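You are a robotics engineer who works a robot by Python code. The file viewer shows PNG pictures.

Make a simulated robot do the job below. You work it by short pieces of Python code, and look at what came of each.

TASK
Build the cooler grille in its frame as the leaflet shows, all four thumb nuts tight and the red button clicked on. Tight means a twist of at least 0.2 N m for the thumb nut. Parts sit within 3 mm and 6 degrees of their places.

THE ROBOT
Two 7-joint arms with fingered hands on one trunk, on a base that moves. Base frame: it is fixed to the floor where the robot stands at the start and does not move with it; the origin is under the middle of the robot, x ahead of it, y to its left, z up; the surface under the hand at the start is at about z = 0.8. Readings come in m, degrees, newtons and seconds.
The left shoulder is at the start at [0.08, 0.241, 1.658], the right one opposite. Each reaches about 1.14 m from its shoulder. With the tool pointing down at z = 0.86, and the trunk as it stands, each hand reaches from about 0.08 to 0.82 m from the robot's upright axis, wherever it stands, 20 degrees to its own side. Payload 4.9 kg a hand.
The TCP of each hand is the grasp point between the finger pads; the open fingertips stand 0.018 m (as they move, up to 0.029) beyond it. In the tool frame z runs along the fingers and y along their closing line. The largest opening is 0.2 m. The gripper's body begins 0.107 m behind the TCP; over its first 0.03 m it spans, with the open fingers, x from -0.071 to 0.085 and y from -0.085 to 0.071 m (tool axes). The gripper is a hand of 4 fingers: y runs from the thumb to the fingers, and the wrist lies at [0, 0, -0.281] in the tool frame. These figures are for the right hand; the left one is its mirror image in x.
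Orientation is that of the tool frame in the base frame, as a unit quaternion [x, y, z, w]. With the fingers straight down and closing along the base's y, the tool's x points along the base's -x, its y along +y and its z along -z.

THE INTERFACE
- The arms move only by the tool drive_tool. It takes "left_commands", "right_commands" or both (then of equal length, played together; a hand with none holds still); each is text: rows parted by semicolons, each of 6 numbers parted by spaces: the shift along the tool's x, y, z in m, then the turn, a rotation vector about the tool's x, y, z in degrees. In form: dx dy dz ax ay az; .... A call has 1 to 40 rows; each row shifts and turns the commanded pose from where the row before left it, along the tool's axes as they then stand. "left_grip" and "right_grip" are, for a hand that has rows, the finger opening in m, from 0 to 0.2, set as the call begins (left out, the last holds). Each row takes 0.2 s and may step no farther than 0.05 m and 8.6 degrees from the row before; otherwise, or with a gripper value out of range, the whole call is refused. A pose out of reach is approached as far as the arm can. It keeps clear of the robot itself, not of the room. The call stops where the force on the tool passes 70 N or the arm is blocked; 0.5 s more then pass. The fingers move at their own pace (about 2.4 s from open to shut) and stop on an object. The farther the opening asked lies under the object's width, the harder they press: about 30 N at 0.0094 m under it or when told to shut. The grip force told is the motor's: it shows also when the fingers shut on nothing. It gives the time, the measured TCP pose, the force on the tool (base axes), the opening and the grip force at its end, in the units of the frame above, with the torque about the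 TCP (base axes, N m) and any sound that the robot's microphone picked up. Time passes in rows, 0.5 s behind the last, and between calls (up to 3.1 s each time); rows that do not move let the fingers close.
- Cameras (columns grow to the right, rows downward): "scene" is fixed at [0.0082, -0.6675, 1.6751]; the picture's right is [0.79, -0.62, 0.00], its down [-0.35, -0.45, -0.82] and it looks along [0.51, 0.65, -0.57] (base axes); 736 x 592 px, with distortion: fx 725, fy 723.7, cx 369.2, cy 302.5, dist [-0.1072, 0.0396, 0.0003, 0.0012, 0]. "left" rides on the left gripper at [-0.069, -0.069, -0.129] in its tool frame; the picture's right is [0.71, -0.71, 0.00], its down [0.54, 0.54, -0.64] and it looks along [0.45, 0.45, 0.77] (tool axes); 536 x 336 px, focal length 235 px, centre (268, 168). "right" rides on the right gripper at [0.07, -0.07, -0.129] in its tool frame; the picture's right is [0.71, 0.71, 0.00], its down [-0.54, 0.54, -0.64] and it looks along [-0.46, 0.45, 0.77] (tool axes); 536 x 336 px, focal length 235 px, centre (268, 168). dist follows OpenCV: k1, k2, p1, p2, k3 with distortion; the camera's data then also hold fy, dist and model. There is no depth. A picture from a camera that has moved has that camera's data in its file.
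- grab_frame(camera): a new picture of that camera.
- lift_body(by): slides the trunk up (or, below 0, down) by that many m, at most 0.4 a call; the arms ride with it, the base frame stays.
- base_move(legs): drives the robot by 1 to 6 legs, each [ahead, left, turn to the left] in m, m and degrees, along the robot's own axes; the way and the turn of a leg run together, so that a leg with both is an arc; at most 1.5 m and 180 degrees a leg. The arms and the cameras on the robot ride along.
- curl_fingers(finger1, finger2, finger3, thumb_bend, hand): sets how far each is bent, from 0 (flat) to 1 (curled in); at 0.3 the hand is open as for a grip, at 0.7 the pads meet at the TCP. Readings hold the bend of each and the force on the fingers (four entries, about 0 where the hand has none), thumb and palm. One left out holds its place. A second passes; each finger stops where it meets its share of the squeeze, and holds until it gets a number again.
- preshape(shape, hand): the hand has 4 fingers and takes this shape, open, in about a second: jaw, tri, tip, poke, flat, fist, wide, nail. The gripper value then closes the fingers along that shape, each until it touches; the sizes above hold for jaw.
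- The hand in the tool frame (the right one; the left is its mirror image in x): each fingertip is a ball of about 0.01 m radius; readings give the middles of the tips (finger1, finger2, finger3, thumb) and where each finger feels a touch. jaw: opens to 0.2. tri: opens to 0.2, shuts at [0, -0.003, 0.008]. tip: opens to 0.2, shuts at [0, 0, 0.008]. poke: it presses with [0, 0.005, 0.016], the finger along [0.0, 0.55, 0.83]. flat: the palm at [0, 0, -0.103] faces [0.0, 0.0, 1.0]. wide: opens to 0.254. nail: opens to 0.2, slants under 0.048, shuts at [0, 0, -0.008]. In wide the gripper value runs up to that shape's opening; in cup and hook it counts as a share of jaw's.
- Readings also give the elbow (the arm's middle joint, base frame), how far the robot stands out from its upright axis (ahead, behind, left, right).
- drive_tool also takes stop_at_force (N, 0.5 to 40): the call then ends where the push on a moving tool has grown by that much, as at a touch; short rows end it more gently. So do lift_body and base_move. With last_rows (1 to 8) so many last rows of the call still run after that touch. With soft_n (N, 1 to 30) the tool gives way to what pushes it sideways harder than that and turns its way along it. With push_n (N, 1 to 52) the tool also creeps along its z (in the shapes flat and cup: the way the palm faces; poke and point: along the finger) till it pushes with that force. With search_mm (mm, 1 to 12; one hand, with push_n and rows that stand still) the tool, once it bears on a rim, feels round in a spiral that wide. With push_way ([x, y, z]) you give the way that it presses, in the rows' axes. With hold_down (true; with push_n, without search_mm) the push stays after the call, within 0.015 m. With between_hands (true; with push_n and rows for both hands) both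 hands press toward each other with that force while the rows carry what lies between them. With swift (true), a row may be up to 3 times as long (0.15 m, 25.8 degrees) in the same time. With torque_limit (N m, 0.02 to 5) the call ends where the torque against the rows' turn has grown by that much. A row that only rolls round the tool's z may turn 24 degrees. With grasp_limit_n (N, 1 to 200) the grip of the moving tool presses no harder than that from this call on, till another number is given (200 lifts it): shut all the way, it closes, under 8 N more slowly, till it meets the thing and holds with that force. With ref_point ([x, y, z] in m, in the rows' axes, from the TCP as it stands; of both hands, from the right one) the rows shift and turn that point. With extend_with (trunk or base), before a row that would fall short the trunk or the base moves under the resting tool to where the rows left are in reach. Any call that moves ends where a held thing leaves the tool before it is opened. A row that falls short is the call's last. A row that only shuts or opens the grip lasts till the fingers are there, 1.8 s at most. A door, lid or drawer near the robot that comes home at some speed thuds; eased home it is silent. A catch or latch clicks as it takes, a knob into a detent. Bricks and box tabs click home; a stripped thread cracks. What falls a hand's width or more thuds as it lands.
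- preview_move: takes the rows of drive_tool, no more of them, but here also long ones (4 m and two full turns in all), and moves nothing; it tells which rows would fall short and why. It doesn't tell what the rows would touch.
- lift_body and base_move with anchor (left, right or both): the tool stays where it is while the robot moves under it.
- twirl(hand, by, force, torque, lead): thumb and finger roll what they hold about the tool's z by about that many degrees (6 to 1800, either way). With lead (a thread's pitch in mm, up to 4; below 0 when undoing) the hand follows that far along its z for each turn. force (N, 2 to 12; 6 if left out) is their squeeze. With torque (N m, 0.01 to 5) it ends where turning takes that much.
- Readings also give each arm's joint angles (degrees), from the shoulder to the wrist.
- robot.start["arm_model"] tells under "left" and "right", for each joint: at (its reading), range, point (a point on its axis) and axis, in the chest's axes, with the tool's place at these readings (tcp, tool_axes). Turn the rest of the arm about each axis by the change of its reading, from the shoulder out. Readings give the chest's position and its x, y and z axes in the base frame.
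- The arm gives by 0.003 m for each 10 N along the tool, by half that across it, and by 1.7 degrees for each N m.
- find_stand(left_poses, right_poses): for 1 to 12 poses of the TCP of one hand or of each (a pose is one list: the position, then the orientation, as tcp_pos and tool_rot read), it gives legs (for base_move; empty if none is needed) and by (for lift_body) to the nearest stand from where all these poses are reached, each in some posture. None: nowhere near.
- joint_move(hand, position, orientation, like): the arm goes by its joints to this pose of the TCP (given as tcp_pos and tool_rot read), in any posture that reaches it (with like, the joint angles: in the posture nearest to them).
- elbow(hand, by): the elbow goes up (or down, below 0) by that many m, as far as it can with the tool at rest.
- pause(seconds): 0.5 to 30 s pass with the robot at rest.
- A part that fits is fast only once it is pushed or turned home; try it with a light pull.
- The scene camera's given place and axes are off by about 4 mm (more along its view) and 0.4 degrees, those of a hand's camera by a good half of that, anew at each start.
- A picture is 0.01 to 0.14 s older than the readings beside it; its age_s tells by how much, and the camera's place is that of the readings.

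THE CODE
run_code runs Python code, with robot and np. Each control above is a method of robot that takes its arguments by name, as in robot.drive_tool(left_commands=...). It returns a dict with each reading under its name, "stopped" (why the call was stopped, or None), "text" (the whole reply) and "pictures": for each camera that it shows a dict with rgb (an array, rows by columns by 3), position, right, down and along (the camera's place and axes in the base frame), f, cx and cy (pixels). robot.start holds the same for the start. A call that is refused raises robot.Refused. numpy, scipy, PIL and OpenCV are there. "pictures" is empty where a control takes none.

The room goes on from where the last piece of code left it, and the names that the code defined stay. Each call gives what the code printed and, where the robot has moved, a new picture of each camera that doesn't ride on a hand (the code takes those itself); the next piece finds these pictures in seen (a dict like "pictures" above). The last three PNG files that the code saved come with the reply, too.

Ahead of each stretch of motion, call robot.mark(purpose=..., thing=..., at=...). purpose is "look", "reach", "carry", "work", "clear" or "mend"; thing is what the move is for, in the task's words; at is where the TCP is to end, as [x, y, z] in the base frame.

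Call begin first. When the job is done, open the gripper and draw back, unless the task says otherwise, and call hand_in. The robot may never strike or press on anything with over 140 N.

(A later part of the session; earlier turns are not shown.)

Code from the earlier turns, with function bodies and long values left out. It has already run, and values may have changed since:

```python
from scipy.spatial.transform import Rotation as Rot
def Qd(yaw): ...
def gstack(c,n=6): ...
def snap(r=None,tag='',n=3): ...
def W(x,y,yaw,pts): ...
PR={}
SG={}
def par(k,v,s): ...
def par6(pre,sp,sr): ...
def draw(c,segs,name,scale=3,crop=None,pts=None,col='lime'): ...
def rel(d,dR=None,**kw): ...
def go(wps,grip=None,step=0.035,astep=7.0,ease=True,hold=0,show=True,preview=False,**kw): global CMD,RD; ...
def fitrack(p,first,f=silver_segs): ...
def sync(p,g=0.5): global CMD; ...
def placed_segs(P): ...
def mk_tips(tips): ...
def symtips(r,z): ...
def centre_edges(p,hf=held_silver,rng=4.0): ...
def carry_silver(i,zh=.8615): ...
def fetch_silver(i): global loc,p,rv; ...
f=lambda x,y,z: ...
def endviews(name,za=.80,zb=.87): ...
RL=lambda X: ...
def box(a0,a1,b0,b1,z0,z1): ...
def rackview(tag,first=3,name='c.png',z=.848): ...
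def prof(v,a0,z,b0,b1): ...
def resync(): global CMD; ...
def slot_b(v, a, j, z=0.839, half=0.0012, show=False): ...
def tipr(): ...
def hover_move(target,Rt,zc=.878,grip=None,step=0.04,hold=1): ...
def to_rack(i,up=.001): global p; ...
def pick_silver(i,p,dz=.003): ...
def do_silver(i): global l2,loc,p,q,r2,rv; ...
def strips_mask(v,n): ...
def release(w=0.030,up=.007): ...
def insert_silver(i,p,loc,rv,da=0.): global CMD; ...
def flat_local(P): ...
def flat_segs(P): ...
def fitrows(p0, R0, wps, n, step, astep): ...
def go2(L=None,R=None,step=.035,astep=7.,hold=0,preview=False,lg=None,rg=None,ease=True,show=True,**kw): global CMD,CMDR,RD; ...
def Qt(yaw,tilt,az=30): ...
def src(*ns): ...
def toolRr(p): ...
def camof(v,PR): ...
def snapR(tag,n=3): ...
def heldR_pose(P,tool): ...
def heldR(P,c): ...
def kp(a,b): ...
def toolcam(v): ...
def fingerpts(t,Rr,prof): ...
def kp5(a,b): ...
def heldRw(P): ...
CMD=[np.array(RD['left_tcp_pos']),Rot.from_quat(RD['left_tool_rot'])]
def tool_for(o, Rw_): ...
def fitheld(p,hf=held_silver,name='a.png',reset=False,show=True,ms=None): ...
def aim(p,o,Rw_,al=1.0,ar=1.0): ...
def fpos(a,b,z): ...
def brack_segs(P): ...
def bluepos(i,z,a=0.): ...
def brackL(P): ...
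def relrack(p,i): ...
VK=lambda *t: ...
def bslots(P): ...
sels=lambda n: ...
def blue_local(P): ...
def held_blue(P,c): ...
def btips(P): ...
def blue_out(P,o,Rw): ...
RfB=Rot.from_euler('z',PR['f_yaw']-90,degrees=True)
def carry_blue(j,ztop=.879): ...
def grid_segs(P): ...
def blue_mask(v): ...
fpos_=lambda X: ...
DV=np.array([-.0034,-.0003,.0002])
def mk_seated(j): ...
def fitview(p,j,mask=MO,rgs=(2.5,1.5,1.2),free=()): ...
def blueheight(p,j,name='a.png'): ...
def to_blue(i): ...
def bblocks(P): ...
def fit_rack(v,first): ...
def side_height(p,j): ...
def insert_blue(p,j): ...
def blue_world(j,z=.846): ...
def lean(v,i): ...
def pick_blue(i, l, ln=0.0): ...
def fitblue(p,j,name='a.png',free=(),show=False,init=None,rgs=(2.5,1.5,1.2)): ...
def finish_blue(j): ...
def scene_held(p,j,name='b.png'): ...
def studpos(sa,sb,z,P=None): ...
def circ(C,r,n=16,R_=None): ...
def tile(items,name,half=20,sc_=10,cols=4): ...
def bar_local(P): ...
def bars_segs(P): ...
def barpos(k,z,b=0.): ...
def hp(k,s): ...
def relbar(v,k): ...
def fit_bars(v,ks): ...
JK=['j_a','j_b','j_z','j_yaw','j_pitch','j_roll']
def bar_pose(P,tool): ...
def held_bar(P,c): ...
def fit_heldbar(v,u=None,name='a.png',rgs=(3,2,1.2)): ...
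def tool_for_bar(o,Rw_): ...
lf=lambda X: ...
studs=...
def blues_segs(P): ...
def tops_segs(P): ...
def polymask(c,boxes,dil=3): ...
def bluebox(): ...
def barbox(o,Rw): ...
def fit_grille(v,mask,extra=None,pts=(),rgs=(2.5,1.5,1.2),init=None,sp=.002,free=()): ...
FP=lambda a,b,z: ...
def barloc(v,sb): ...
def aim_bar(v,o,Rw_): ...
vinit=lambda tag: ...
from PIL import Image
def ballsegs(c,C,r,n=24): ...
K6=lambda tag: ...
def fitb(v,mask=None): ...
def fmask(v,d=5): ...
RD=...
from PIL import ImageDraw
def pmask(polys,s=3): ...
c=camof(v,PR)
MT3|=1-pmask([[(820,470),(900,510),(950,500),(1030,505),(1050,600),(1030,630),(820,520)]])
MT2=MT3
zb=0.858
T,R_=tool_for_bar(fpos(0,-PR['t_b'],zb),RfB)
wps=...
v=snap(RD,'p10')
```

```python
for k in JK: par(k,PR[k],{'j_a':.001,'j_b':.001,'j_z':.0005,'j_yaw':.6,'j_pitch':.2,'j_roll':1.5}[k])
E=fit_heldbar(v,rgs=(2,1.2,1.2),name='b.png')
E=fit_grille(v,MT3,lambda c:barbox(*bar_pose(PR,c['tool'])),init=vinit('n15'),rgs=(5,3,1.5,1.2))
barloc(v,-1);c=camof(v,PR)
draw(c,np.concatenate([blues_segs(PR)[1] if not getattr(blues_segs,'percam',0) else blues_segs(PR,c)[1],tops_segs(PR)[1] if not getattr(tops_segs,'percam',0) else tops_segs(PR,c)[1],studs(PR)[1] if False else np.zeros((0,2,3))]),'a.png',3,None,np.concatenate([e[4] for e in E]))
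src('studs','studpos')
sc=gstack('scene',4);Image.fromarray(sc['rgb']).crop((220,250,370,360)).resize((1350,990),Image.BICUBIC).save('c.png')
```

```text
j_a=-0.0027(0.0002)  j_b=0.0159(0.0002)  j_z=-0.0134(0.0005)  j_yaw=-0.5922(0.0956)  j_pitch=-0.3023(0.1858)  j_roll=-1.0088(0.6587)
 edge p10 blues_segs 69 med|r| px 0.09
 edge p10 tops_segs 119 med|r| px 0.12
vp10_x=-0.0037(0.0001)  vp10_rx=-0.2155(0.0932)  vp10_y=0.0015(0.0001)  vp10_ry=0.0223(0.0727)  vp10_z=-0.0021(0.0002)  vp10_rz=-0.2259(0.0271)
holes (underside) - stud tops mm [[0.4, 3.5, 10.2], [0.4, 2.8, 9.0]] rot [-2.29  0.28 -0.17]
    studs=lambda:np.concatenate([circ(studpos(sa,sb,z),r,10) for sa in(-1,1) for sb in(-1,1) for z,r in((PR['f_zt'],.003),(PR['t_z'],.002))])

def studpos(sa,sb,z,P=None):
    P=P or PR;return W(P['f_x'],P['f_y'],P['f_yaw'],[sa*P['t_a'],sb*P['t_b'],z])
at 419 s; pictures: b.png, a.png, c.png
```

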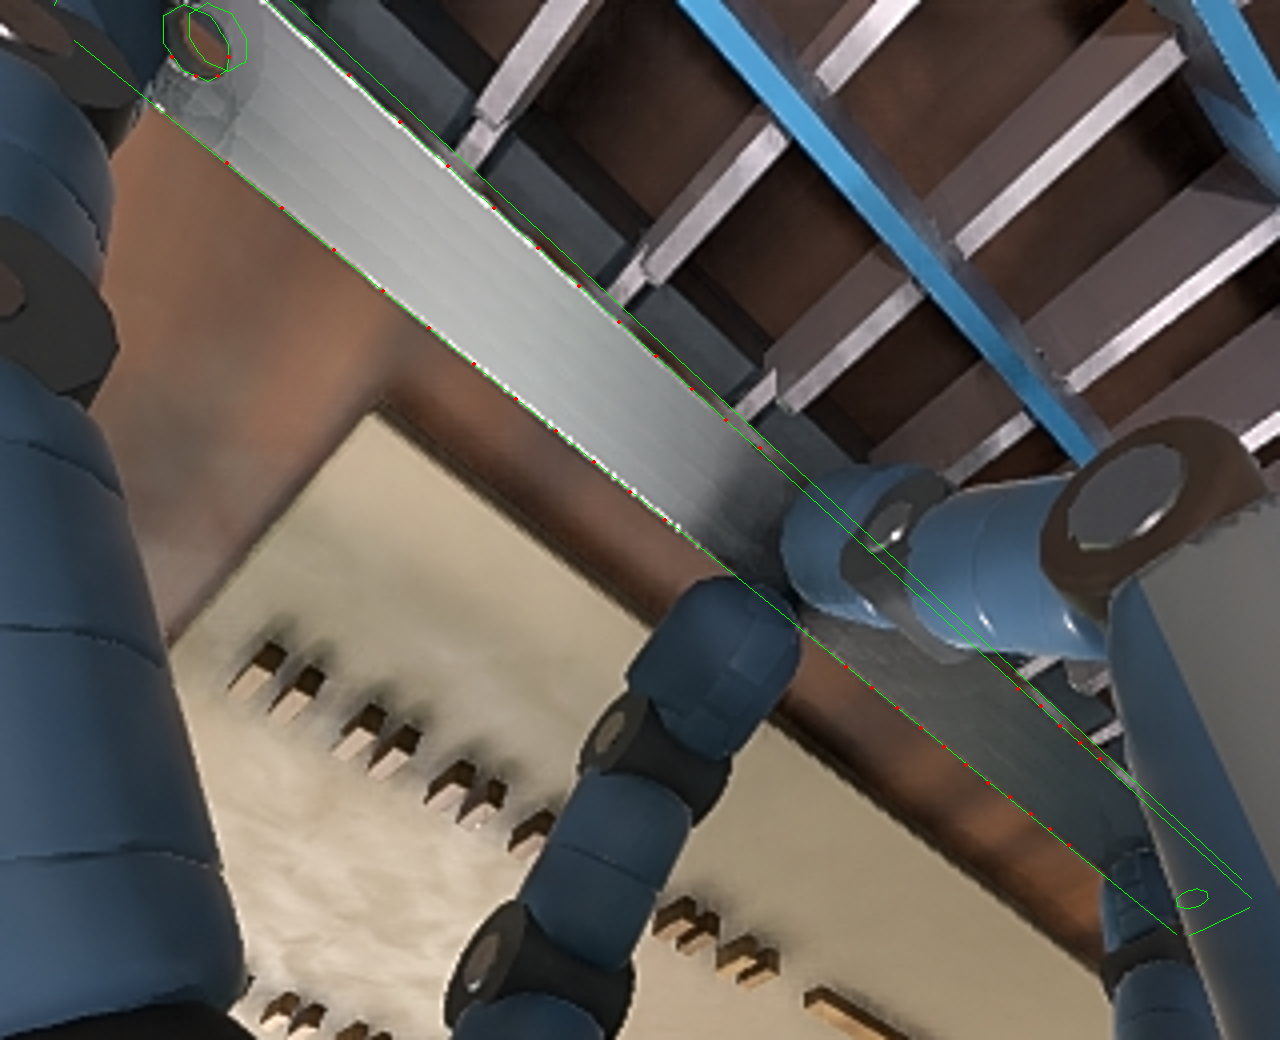

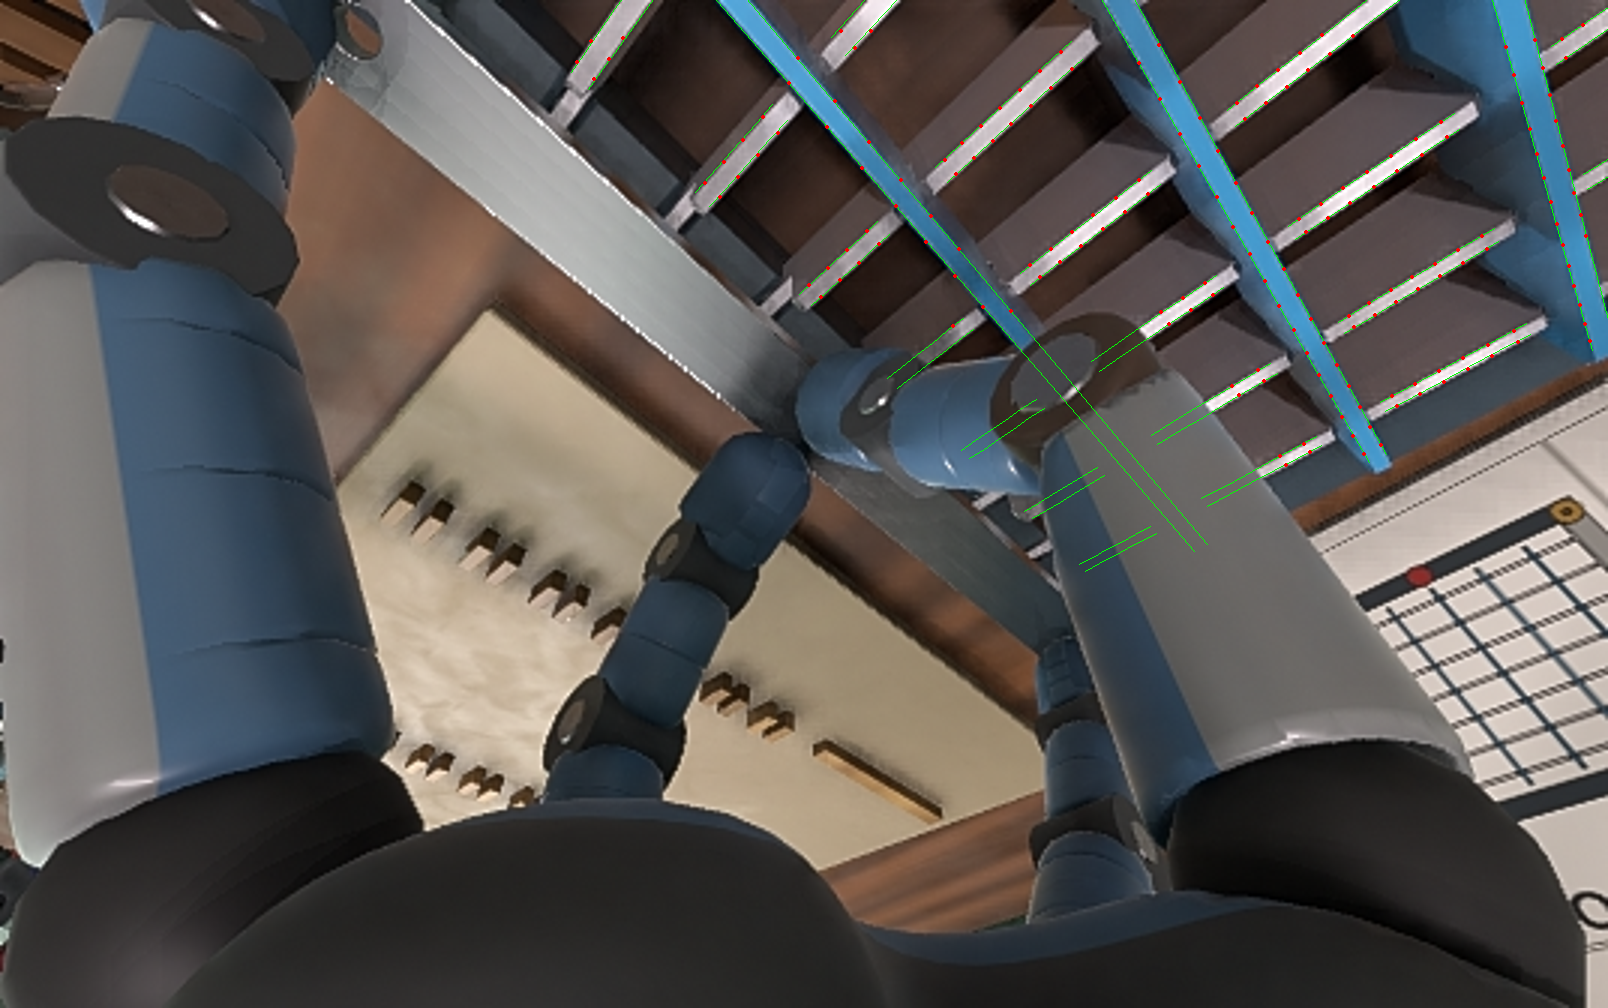

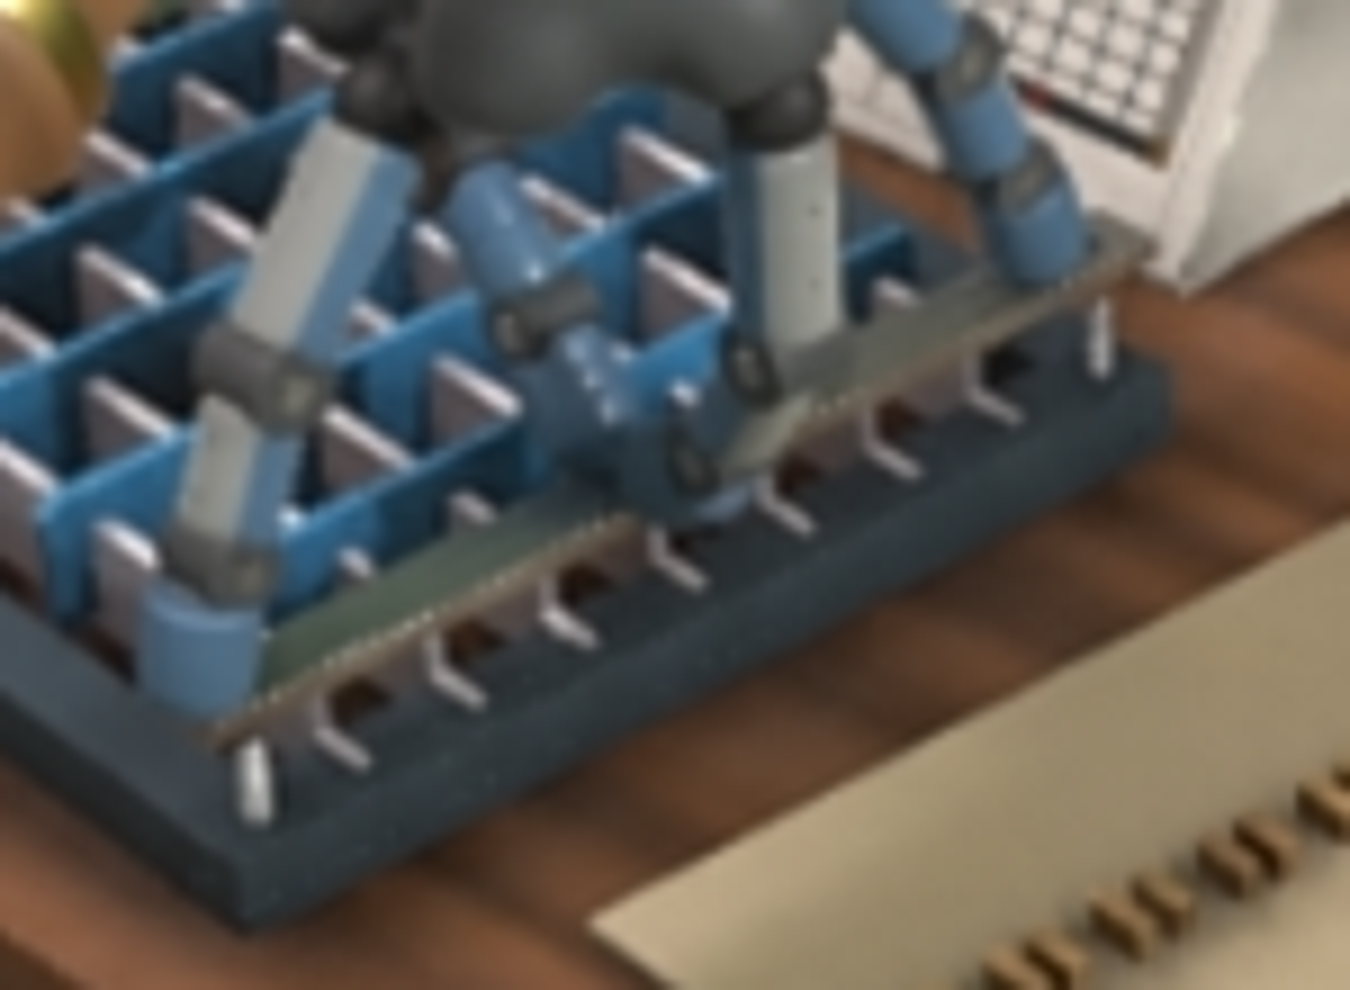

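```python
def mvbar(v,zb,da=0,db=0,**kw):
    o,Rw=bar_pose(PR,camof(v,PR)['tool']);rv=W(0,0,-PR['f_yaw'],(Rw*RfB.inv()).as_rotvec(degrees=True))
    Rw_=Rot.from_rotvec(W(0,0,PR['f_yaw'],np.array([rv[0]*.6,0,0])),degrees=True)*RfB
    T,R_=aim_bar(v,fpos(da,-PR['t_b']+db,zb),Rw_);return go([(T,R_)],**kw)
mvbar(v,PR['t_z']+.006+.002,step=.004,ease=False)
def look_bar(tag,prev):
    v=snap(RD,tag);par6('v'+tag+'_',.002,.25)
    for k in JK: par(k,PR[k],{'j_a':.0006,'j_b':.0006,'j_z':.0005,'j_yaw':.4,'j_pitch':.3,'j_roll':1.2}[k])
    fit_heldbar(v,rgs=(2,1.2,1.2),name=None)
    E=fit_grille(v,MT3,lambda c:barbox(*bar_pose(PR,c['tool'])),init=vinit(prev),rgs=(4,2.5,1.5,1.2))
    barloc(v,-1);c=camof(v,PR)
    draw(c,np.concatenate([held_bar(PR,c)[1],studs()]),'a.png',12,(90,0,190,60))
    Image.fromarray(v['rgb']).crop((90,0,190,60)).resize((1200,720),Image.BICUBIC).save('b.png')
    sc=gstack('scene',4);Image.fromarray(sc['rgb']).crop((220,250,370,360)).resize((1350,990),Image.BICUBIC).save('c.png')
    return v
v=look_bar('p11','p10')
```

```text
t 419.9  pos [0.6296, 0.3485, 0.8649] F [-1.5, 0.5, -0.8] T [0.01, 0.01, -0.01] w 0.0194 gf 15.9 ff [1.3, 7.3, 1.2, 7.4, 0.1]
   q [-8.9, -1.3, 42.1, 111.1, 1.8, -109.9, -103.0] tips [[-118.4, -0.9, 4.0], [0.1, 9.9, 3.7], [117.7, 0.1, 5.3], [0.3, -13.2, 5.5]]
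   >> left_touch: [[-0.118, -0.0004, 0.0125], [-0.0034, 0.0076, 0.0143], [0.118, -0.0006, 0.0145], [-0.001, -0.0127, 0.016]]
   err mm [1.  1.1 1.1] deg [-0.23  0.2  -0.04]
j_a=-0.0027(0.0002)  j_b=0.0158(0.0002)  j_z=-0.0134(0.0004)  j_yaw=-0.7141(0.1200)  j_pitch=-0.4619(0.2473)  j_roll=-0.8885(0.6149)
 edge p11 blues_segs 54 med|r| px 0.08
 edge p11 tops_segs 118 med|r| px 0.12
vp11_x=-0.0030(0.0001)  vp11_rx=-0.1712(0.1000)  vp11_y=0.0016(0.0001)  vp11_ry=0.0570(0.0719)  vp11_z=-0.0011(0.0002)  vp11_rz=-0.2141(0.0307)
holes (underside) - stud tops mm [[-0.1, -0.1, 3.5], [-0.1, -1.1, 2.6]] rot [-1.78  0.21 -0.23]
at 420 s; pictures: scene, a.png, b.png, c.png
```

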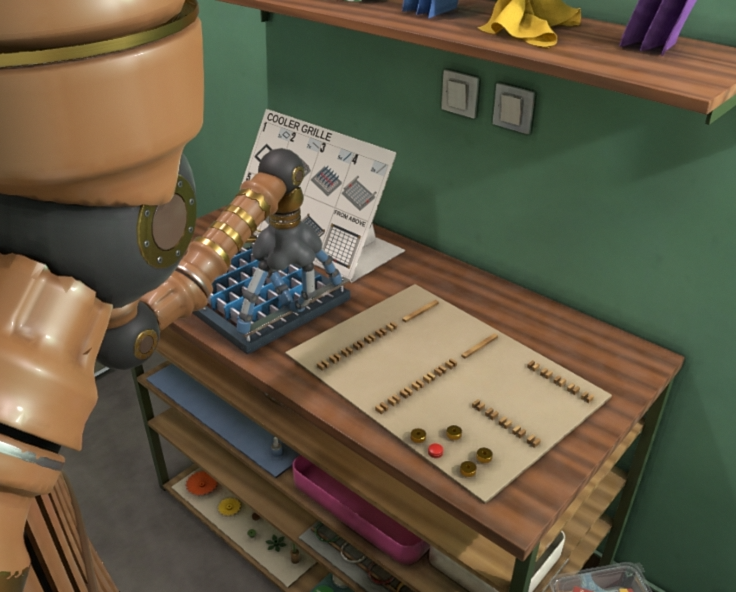

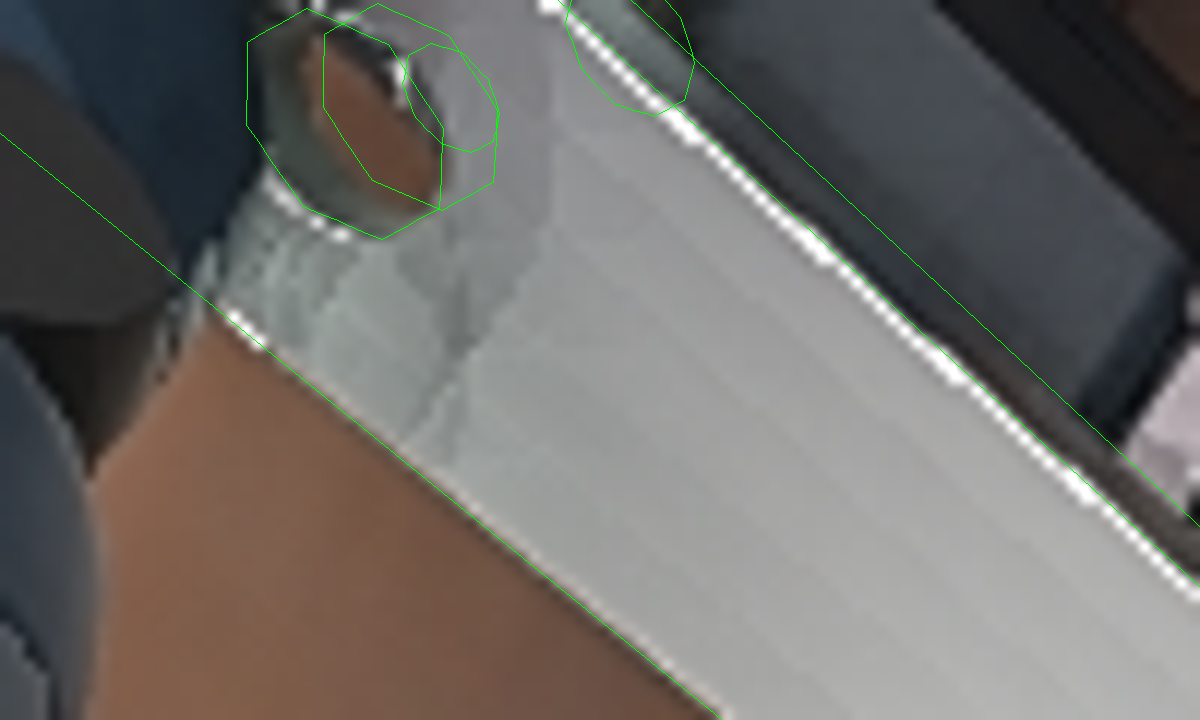

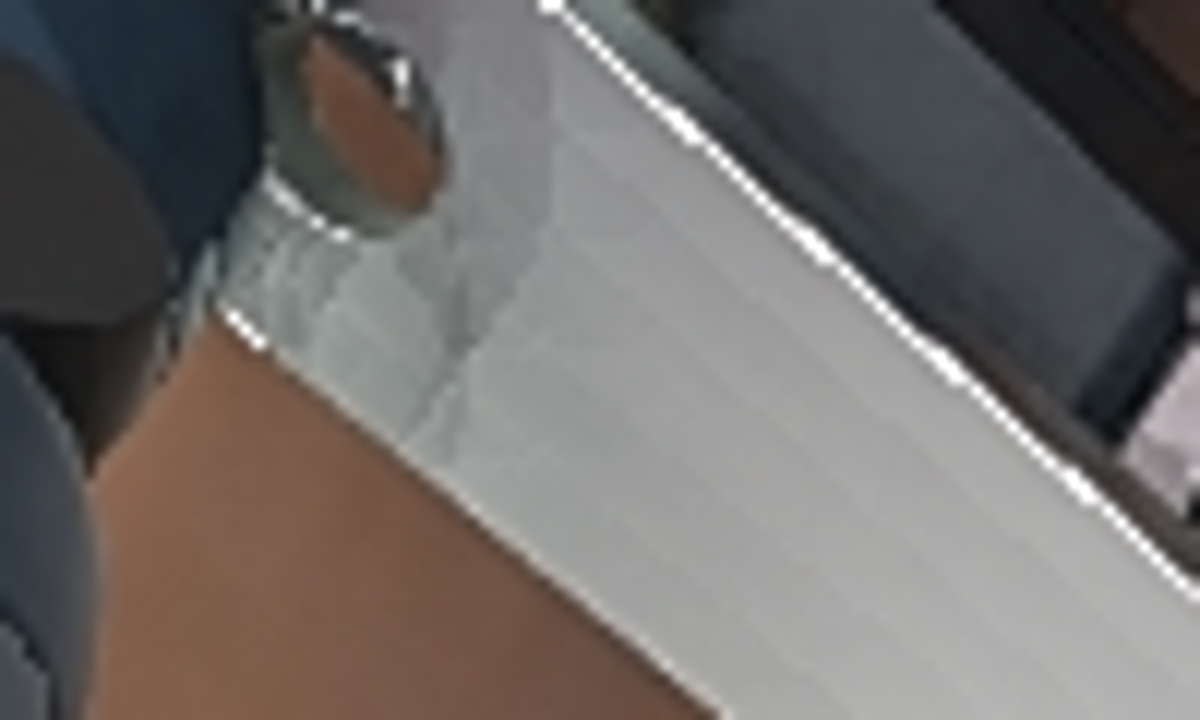

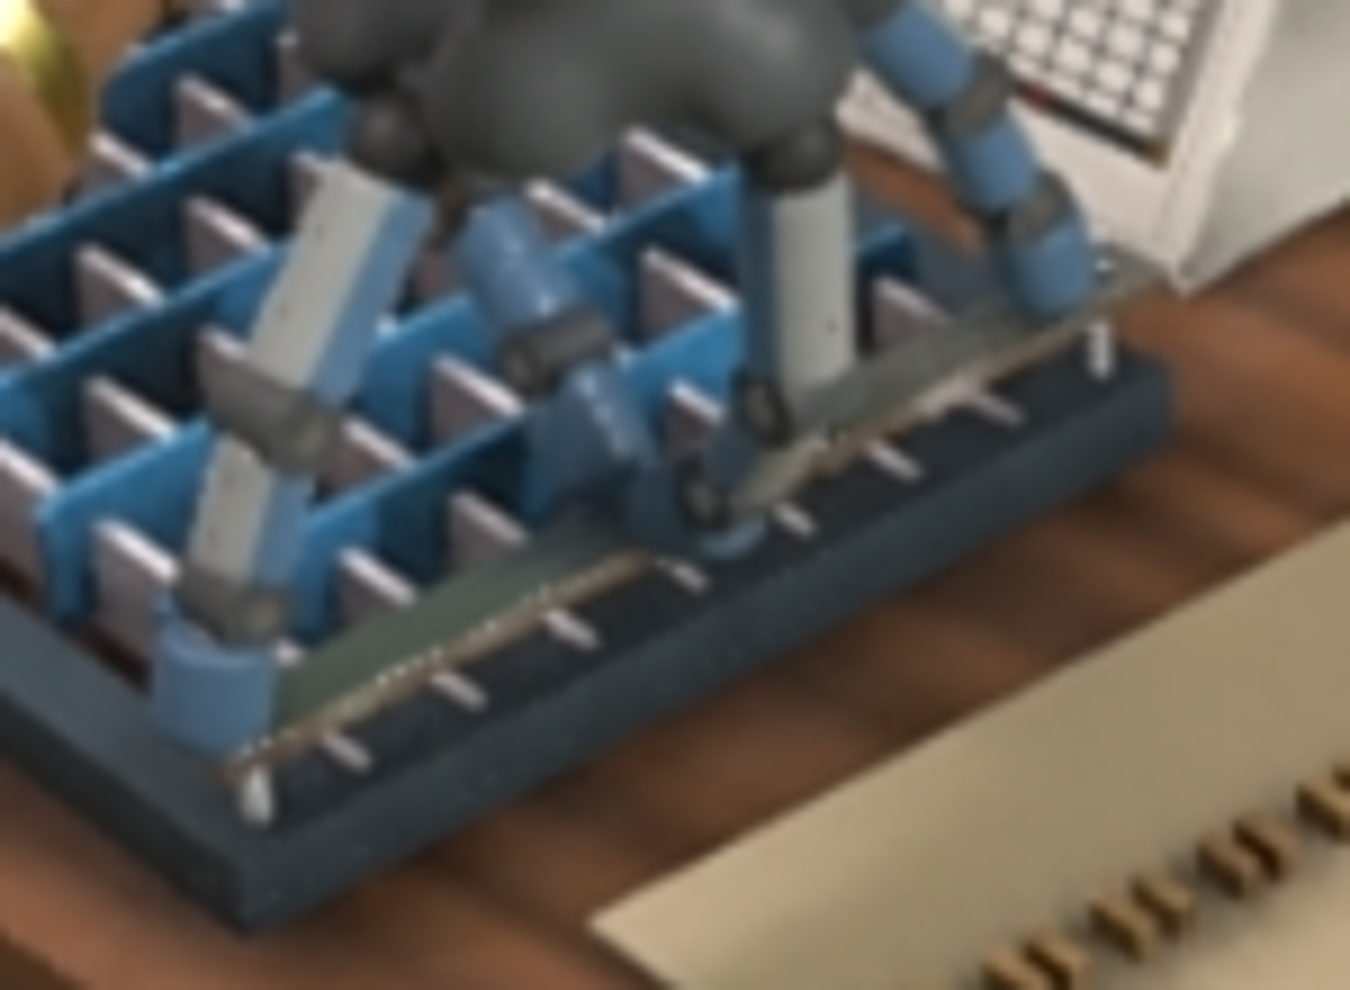

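```python
o,Rw=bar_pose(PR,camof(v,PR)['tool'])
Rw_=Rot.from_rotvec([0,0,.2],degrees=True)*Rw
T,R_=aim_bar(v,fpos(0,-PR['t_b'],PR['t_z']+.006+.001),Rw_)
go([(T,R_),(T-[0,0,.009],R_)],step=.002,ease=False,stop_at_force=2.5)
v=look_bar('p12','p11')
```

```text
t 421.5  pos [0.6293, 0.3499, 0.8539] F [1.8, 0.5, -0.8] T [-0.01, 0.01, 0.01] w 0.0194 gf 16.0 ff [1.3, 7.2, 1.0, 7.5, 0.0]
   q [-8.9, -1.8, 41.9, 109.9, 2.1, -108.3, -102.8] tips [[-118.4, -0.9, 4.0], [0.1, 9.9, 3.7], [117.7, 0.1, 5.3], [0.3, -13.2, 5.5]]
   >> left_touch: [[-0.1172, 0.0003, 0.0131], [-0.0019, 0.0064, 0.0137], [0.1182, -0.0007, 0.0137], [-0.0009, -0.0138, 0.0158]]
   err mm [0.6 2.1 1.1] deg [-0.23  0.2  -0.13]
j_a=-0.0028(0.0002)  j_b=0.0160(0.0002)  j_z=-0.0134(0.0004)  j_yaw=-0.6258(0.1211)  j_pitch=-0.4331(0.2470)  j_roll=-1.2323(0.6301)
 edge p12 blues_segs 50 med|r| px 0.06
 edge p12 tops_segs 128 med|r| px 0.12
vp12_x=-0.0028(0.0001)  vp12_rx=-0.0744(0.1049)  vp12_y=0.0010(0.0000)  vp12_ry=0.1191(0.0698)  vp12_z=-0.0015(0.0002)  vp12_rz=-0.2446(0.0312)
holes (underside) - stud tops mm [[0.1, 0.4, -7.8], [0.1, 0.0, -8.7]] rot [-1.99  0.2  -0.09]
at 422 s; pictures: scene, a.png, b.png, c.png
```

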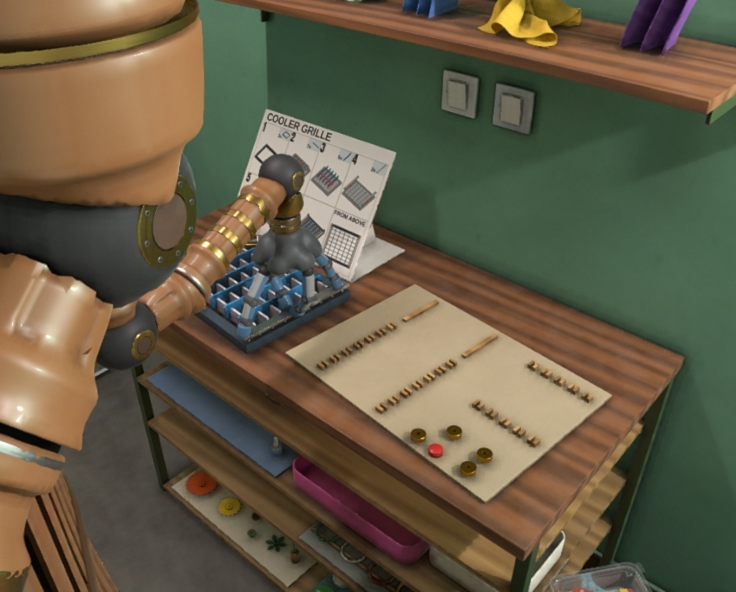

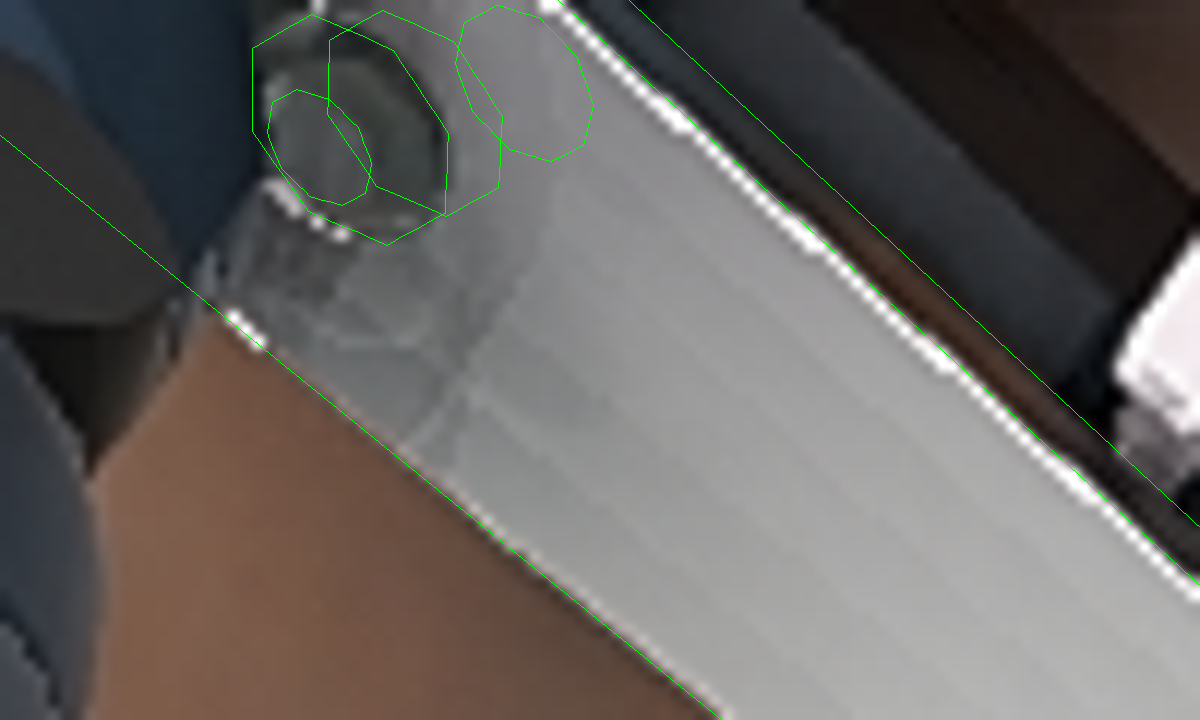

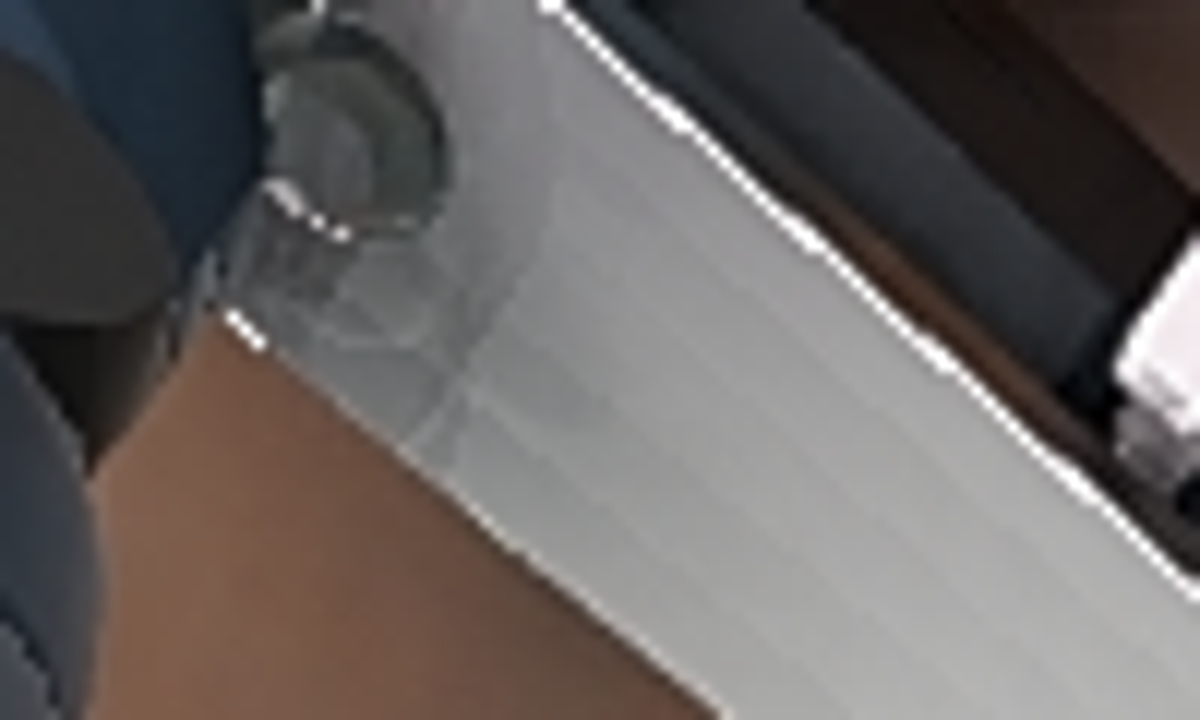

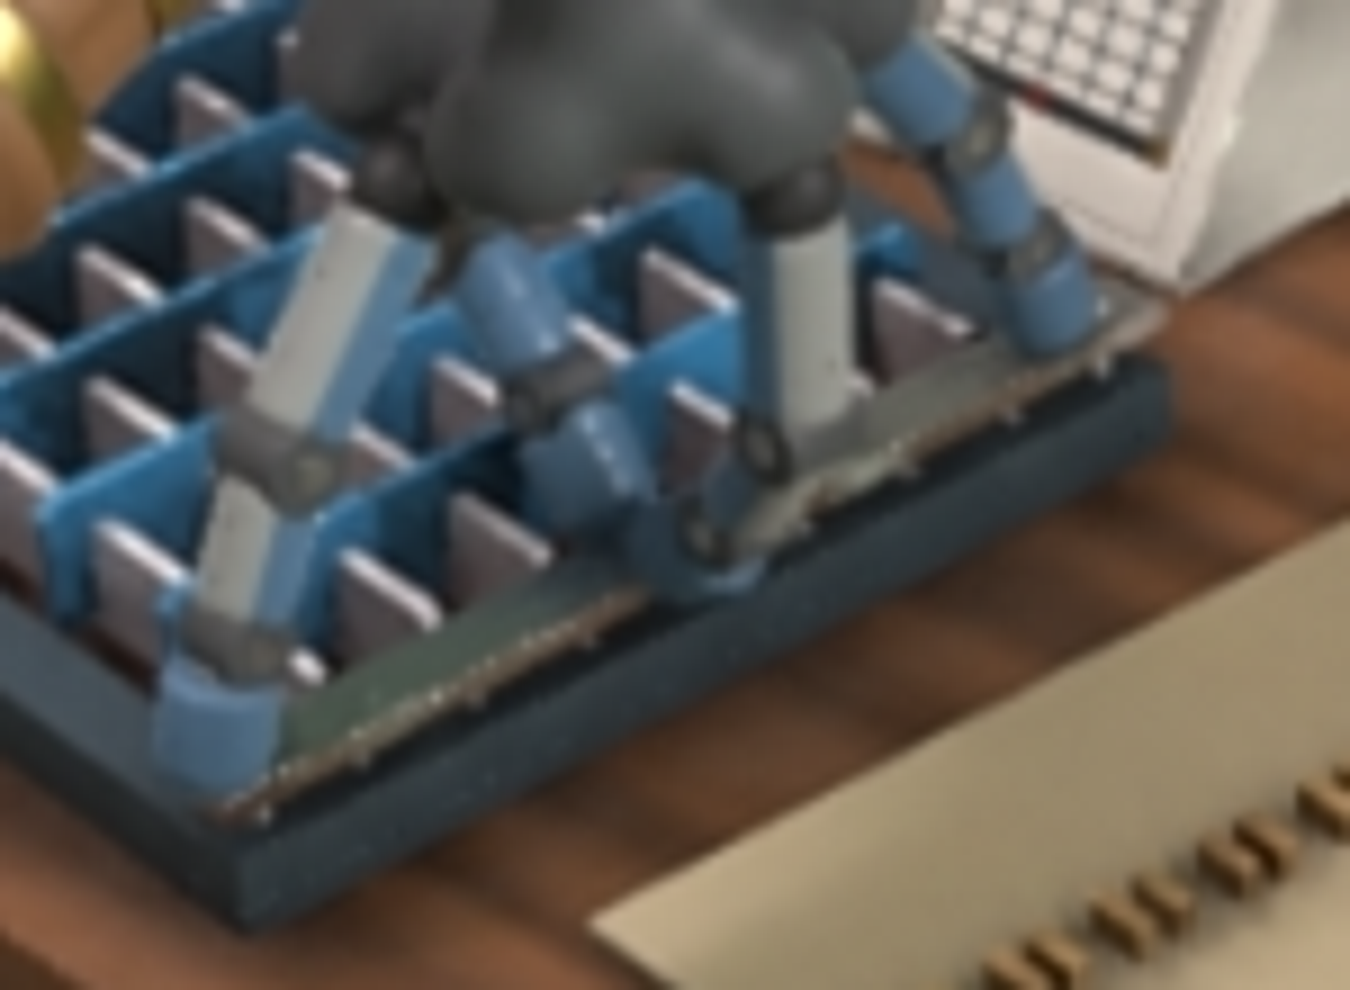

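```python
rel([0,0,-.0105],step=.003,ease=False,stop_at_force=2.5)
```

```text
t 423.1 STOPPED pos [0.6296, 0.3499, 0.8449] F [-0.3, 0.4, -0.9] T [0.0, 0.07, 0.08] w 0.0195 gf 16.3 ff [3.1, 7.2, 0.9, 7.7, 0.0]
   q [-8.9, -2.0, 41.7, 108.8, 2.2, -107.2, -102.5] tips [[-119.5, 0.7, 4.5], [-0.9, 11.2, 3.5], [116.6, 0.0, 5.2], [0.3, -13.2, 5.5]]
   >> left_touch: [[-0.1125, -0.0021, 0.0049], [-0.0018, 0.0067, 0.0139], [0.1167, 0.0004, 0.0147], [-0.001, -0.0145, 0.0165]]
   >> stopped in row 4 (left hand): the force on the tool changed by as much as was asked; the commanded pose now lies on the row's line, as far along as the tool got
   err mm [0.9 2.1 0. ] deg [-0.24  0.31 -0.13]
at 423 s; pictures: scene
```

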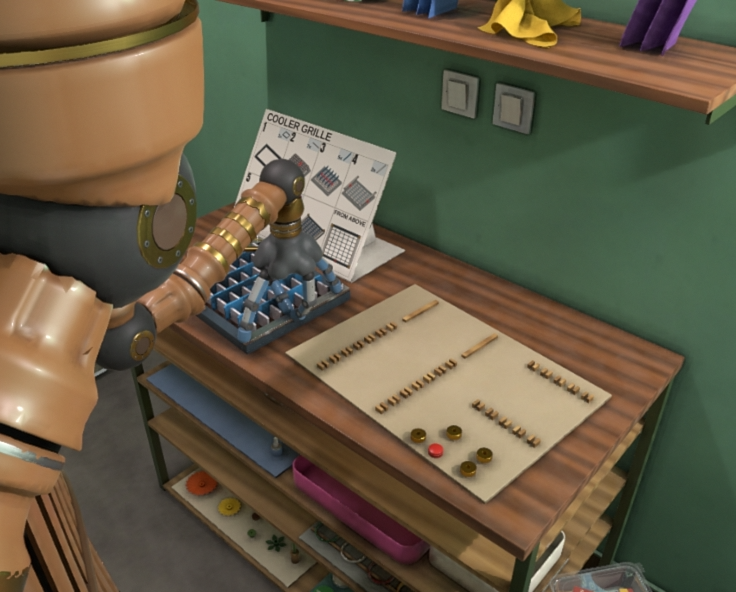

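```python
robot.mark(purpose='clear',thing='second flat bar',at=[0.629,0.349,0.88])
rel([0,0,.003],grip=0.026,step=.001,ease=False,hold=1,grasp_limit_n=200)
if max(RD['left_finger forces'][1],RD['left_finger forces'][4])<0.5:
    rel([0,0,.03],step=.012)
v=snap(RD,'p13');par6('vp13_',.002,.25)
Image.fromarray(v['rgb']).resize((1608,1008),Image.LANCZOS).save('a.png')
sc=gstack('scene',4);Image.fromarray(sc['rgb']).crop((220,250,370,360)).resize((1350,990),Image.BICUBIC).save('c.png')
Image.fromarray(sc['rgb']).crop((400,415,505,490)).resize((1260,900),Image.BICUBIC).save('b.png')
```

```text
t 424.9  pos [0.6284, 0.3492, 0.8485] F [-0.3, 0.1, 0.0] T [0.0, -0.01, -0.02] w 0.026 gf 0.1 ff [0.0, 0.0, 0.0, 0.0, 0.0]
   q [-8.9, -2.0, 41.7, 109.3, 2.2, -107.6, -102.5] tips [[-146.0, 0.8, -12.9], [-0.2, 23.0, 7.8], [146.6, -0.1, -14.1], [0.0, -23.0, 8.3]]
   err mm [-0.3  1.4  0.6] deg [-0.23  0.2  -0.36]
t 426.2  pos [0.6294, 0.3492, 0.8778] F [-0.4, -0.4, 0.1] T [-0.03, 0.02, -0.01] w 0.026 gf 0.0 ff [0.0, 0.0, 0.1, 0.0, 0.1]
   q [-8.2, -0.6, 42.0, 112.4, 1.3, -111.7, -103.7] tips [[-146.0, 0.8, -12.9], [-0.2, 23.0, 7.8], [146.1, -0.1, -13.7], [0.0, -23.0, 8.3]]
   err mm [ 0.7  1.4 -0.1] deg [-0.23  0.2  -0.24]
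at 426 s; pictures: scene, a.png, c.png, b.png
```

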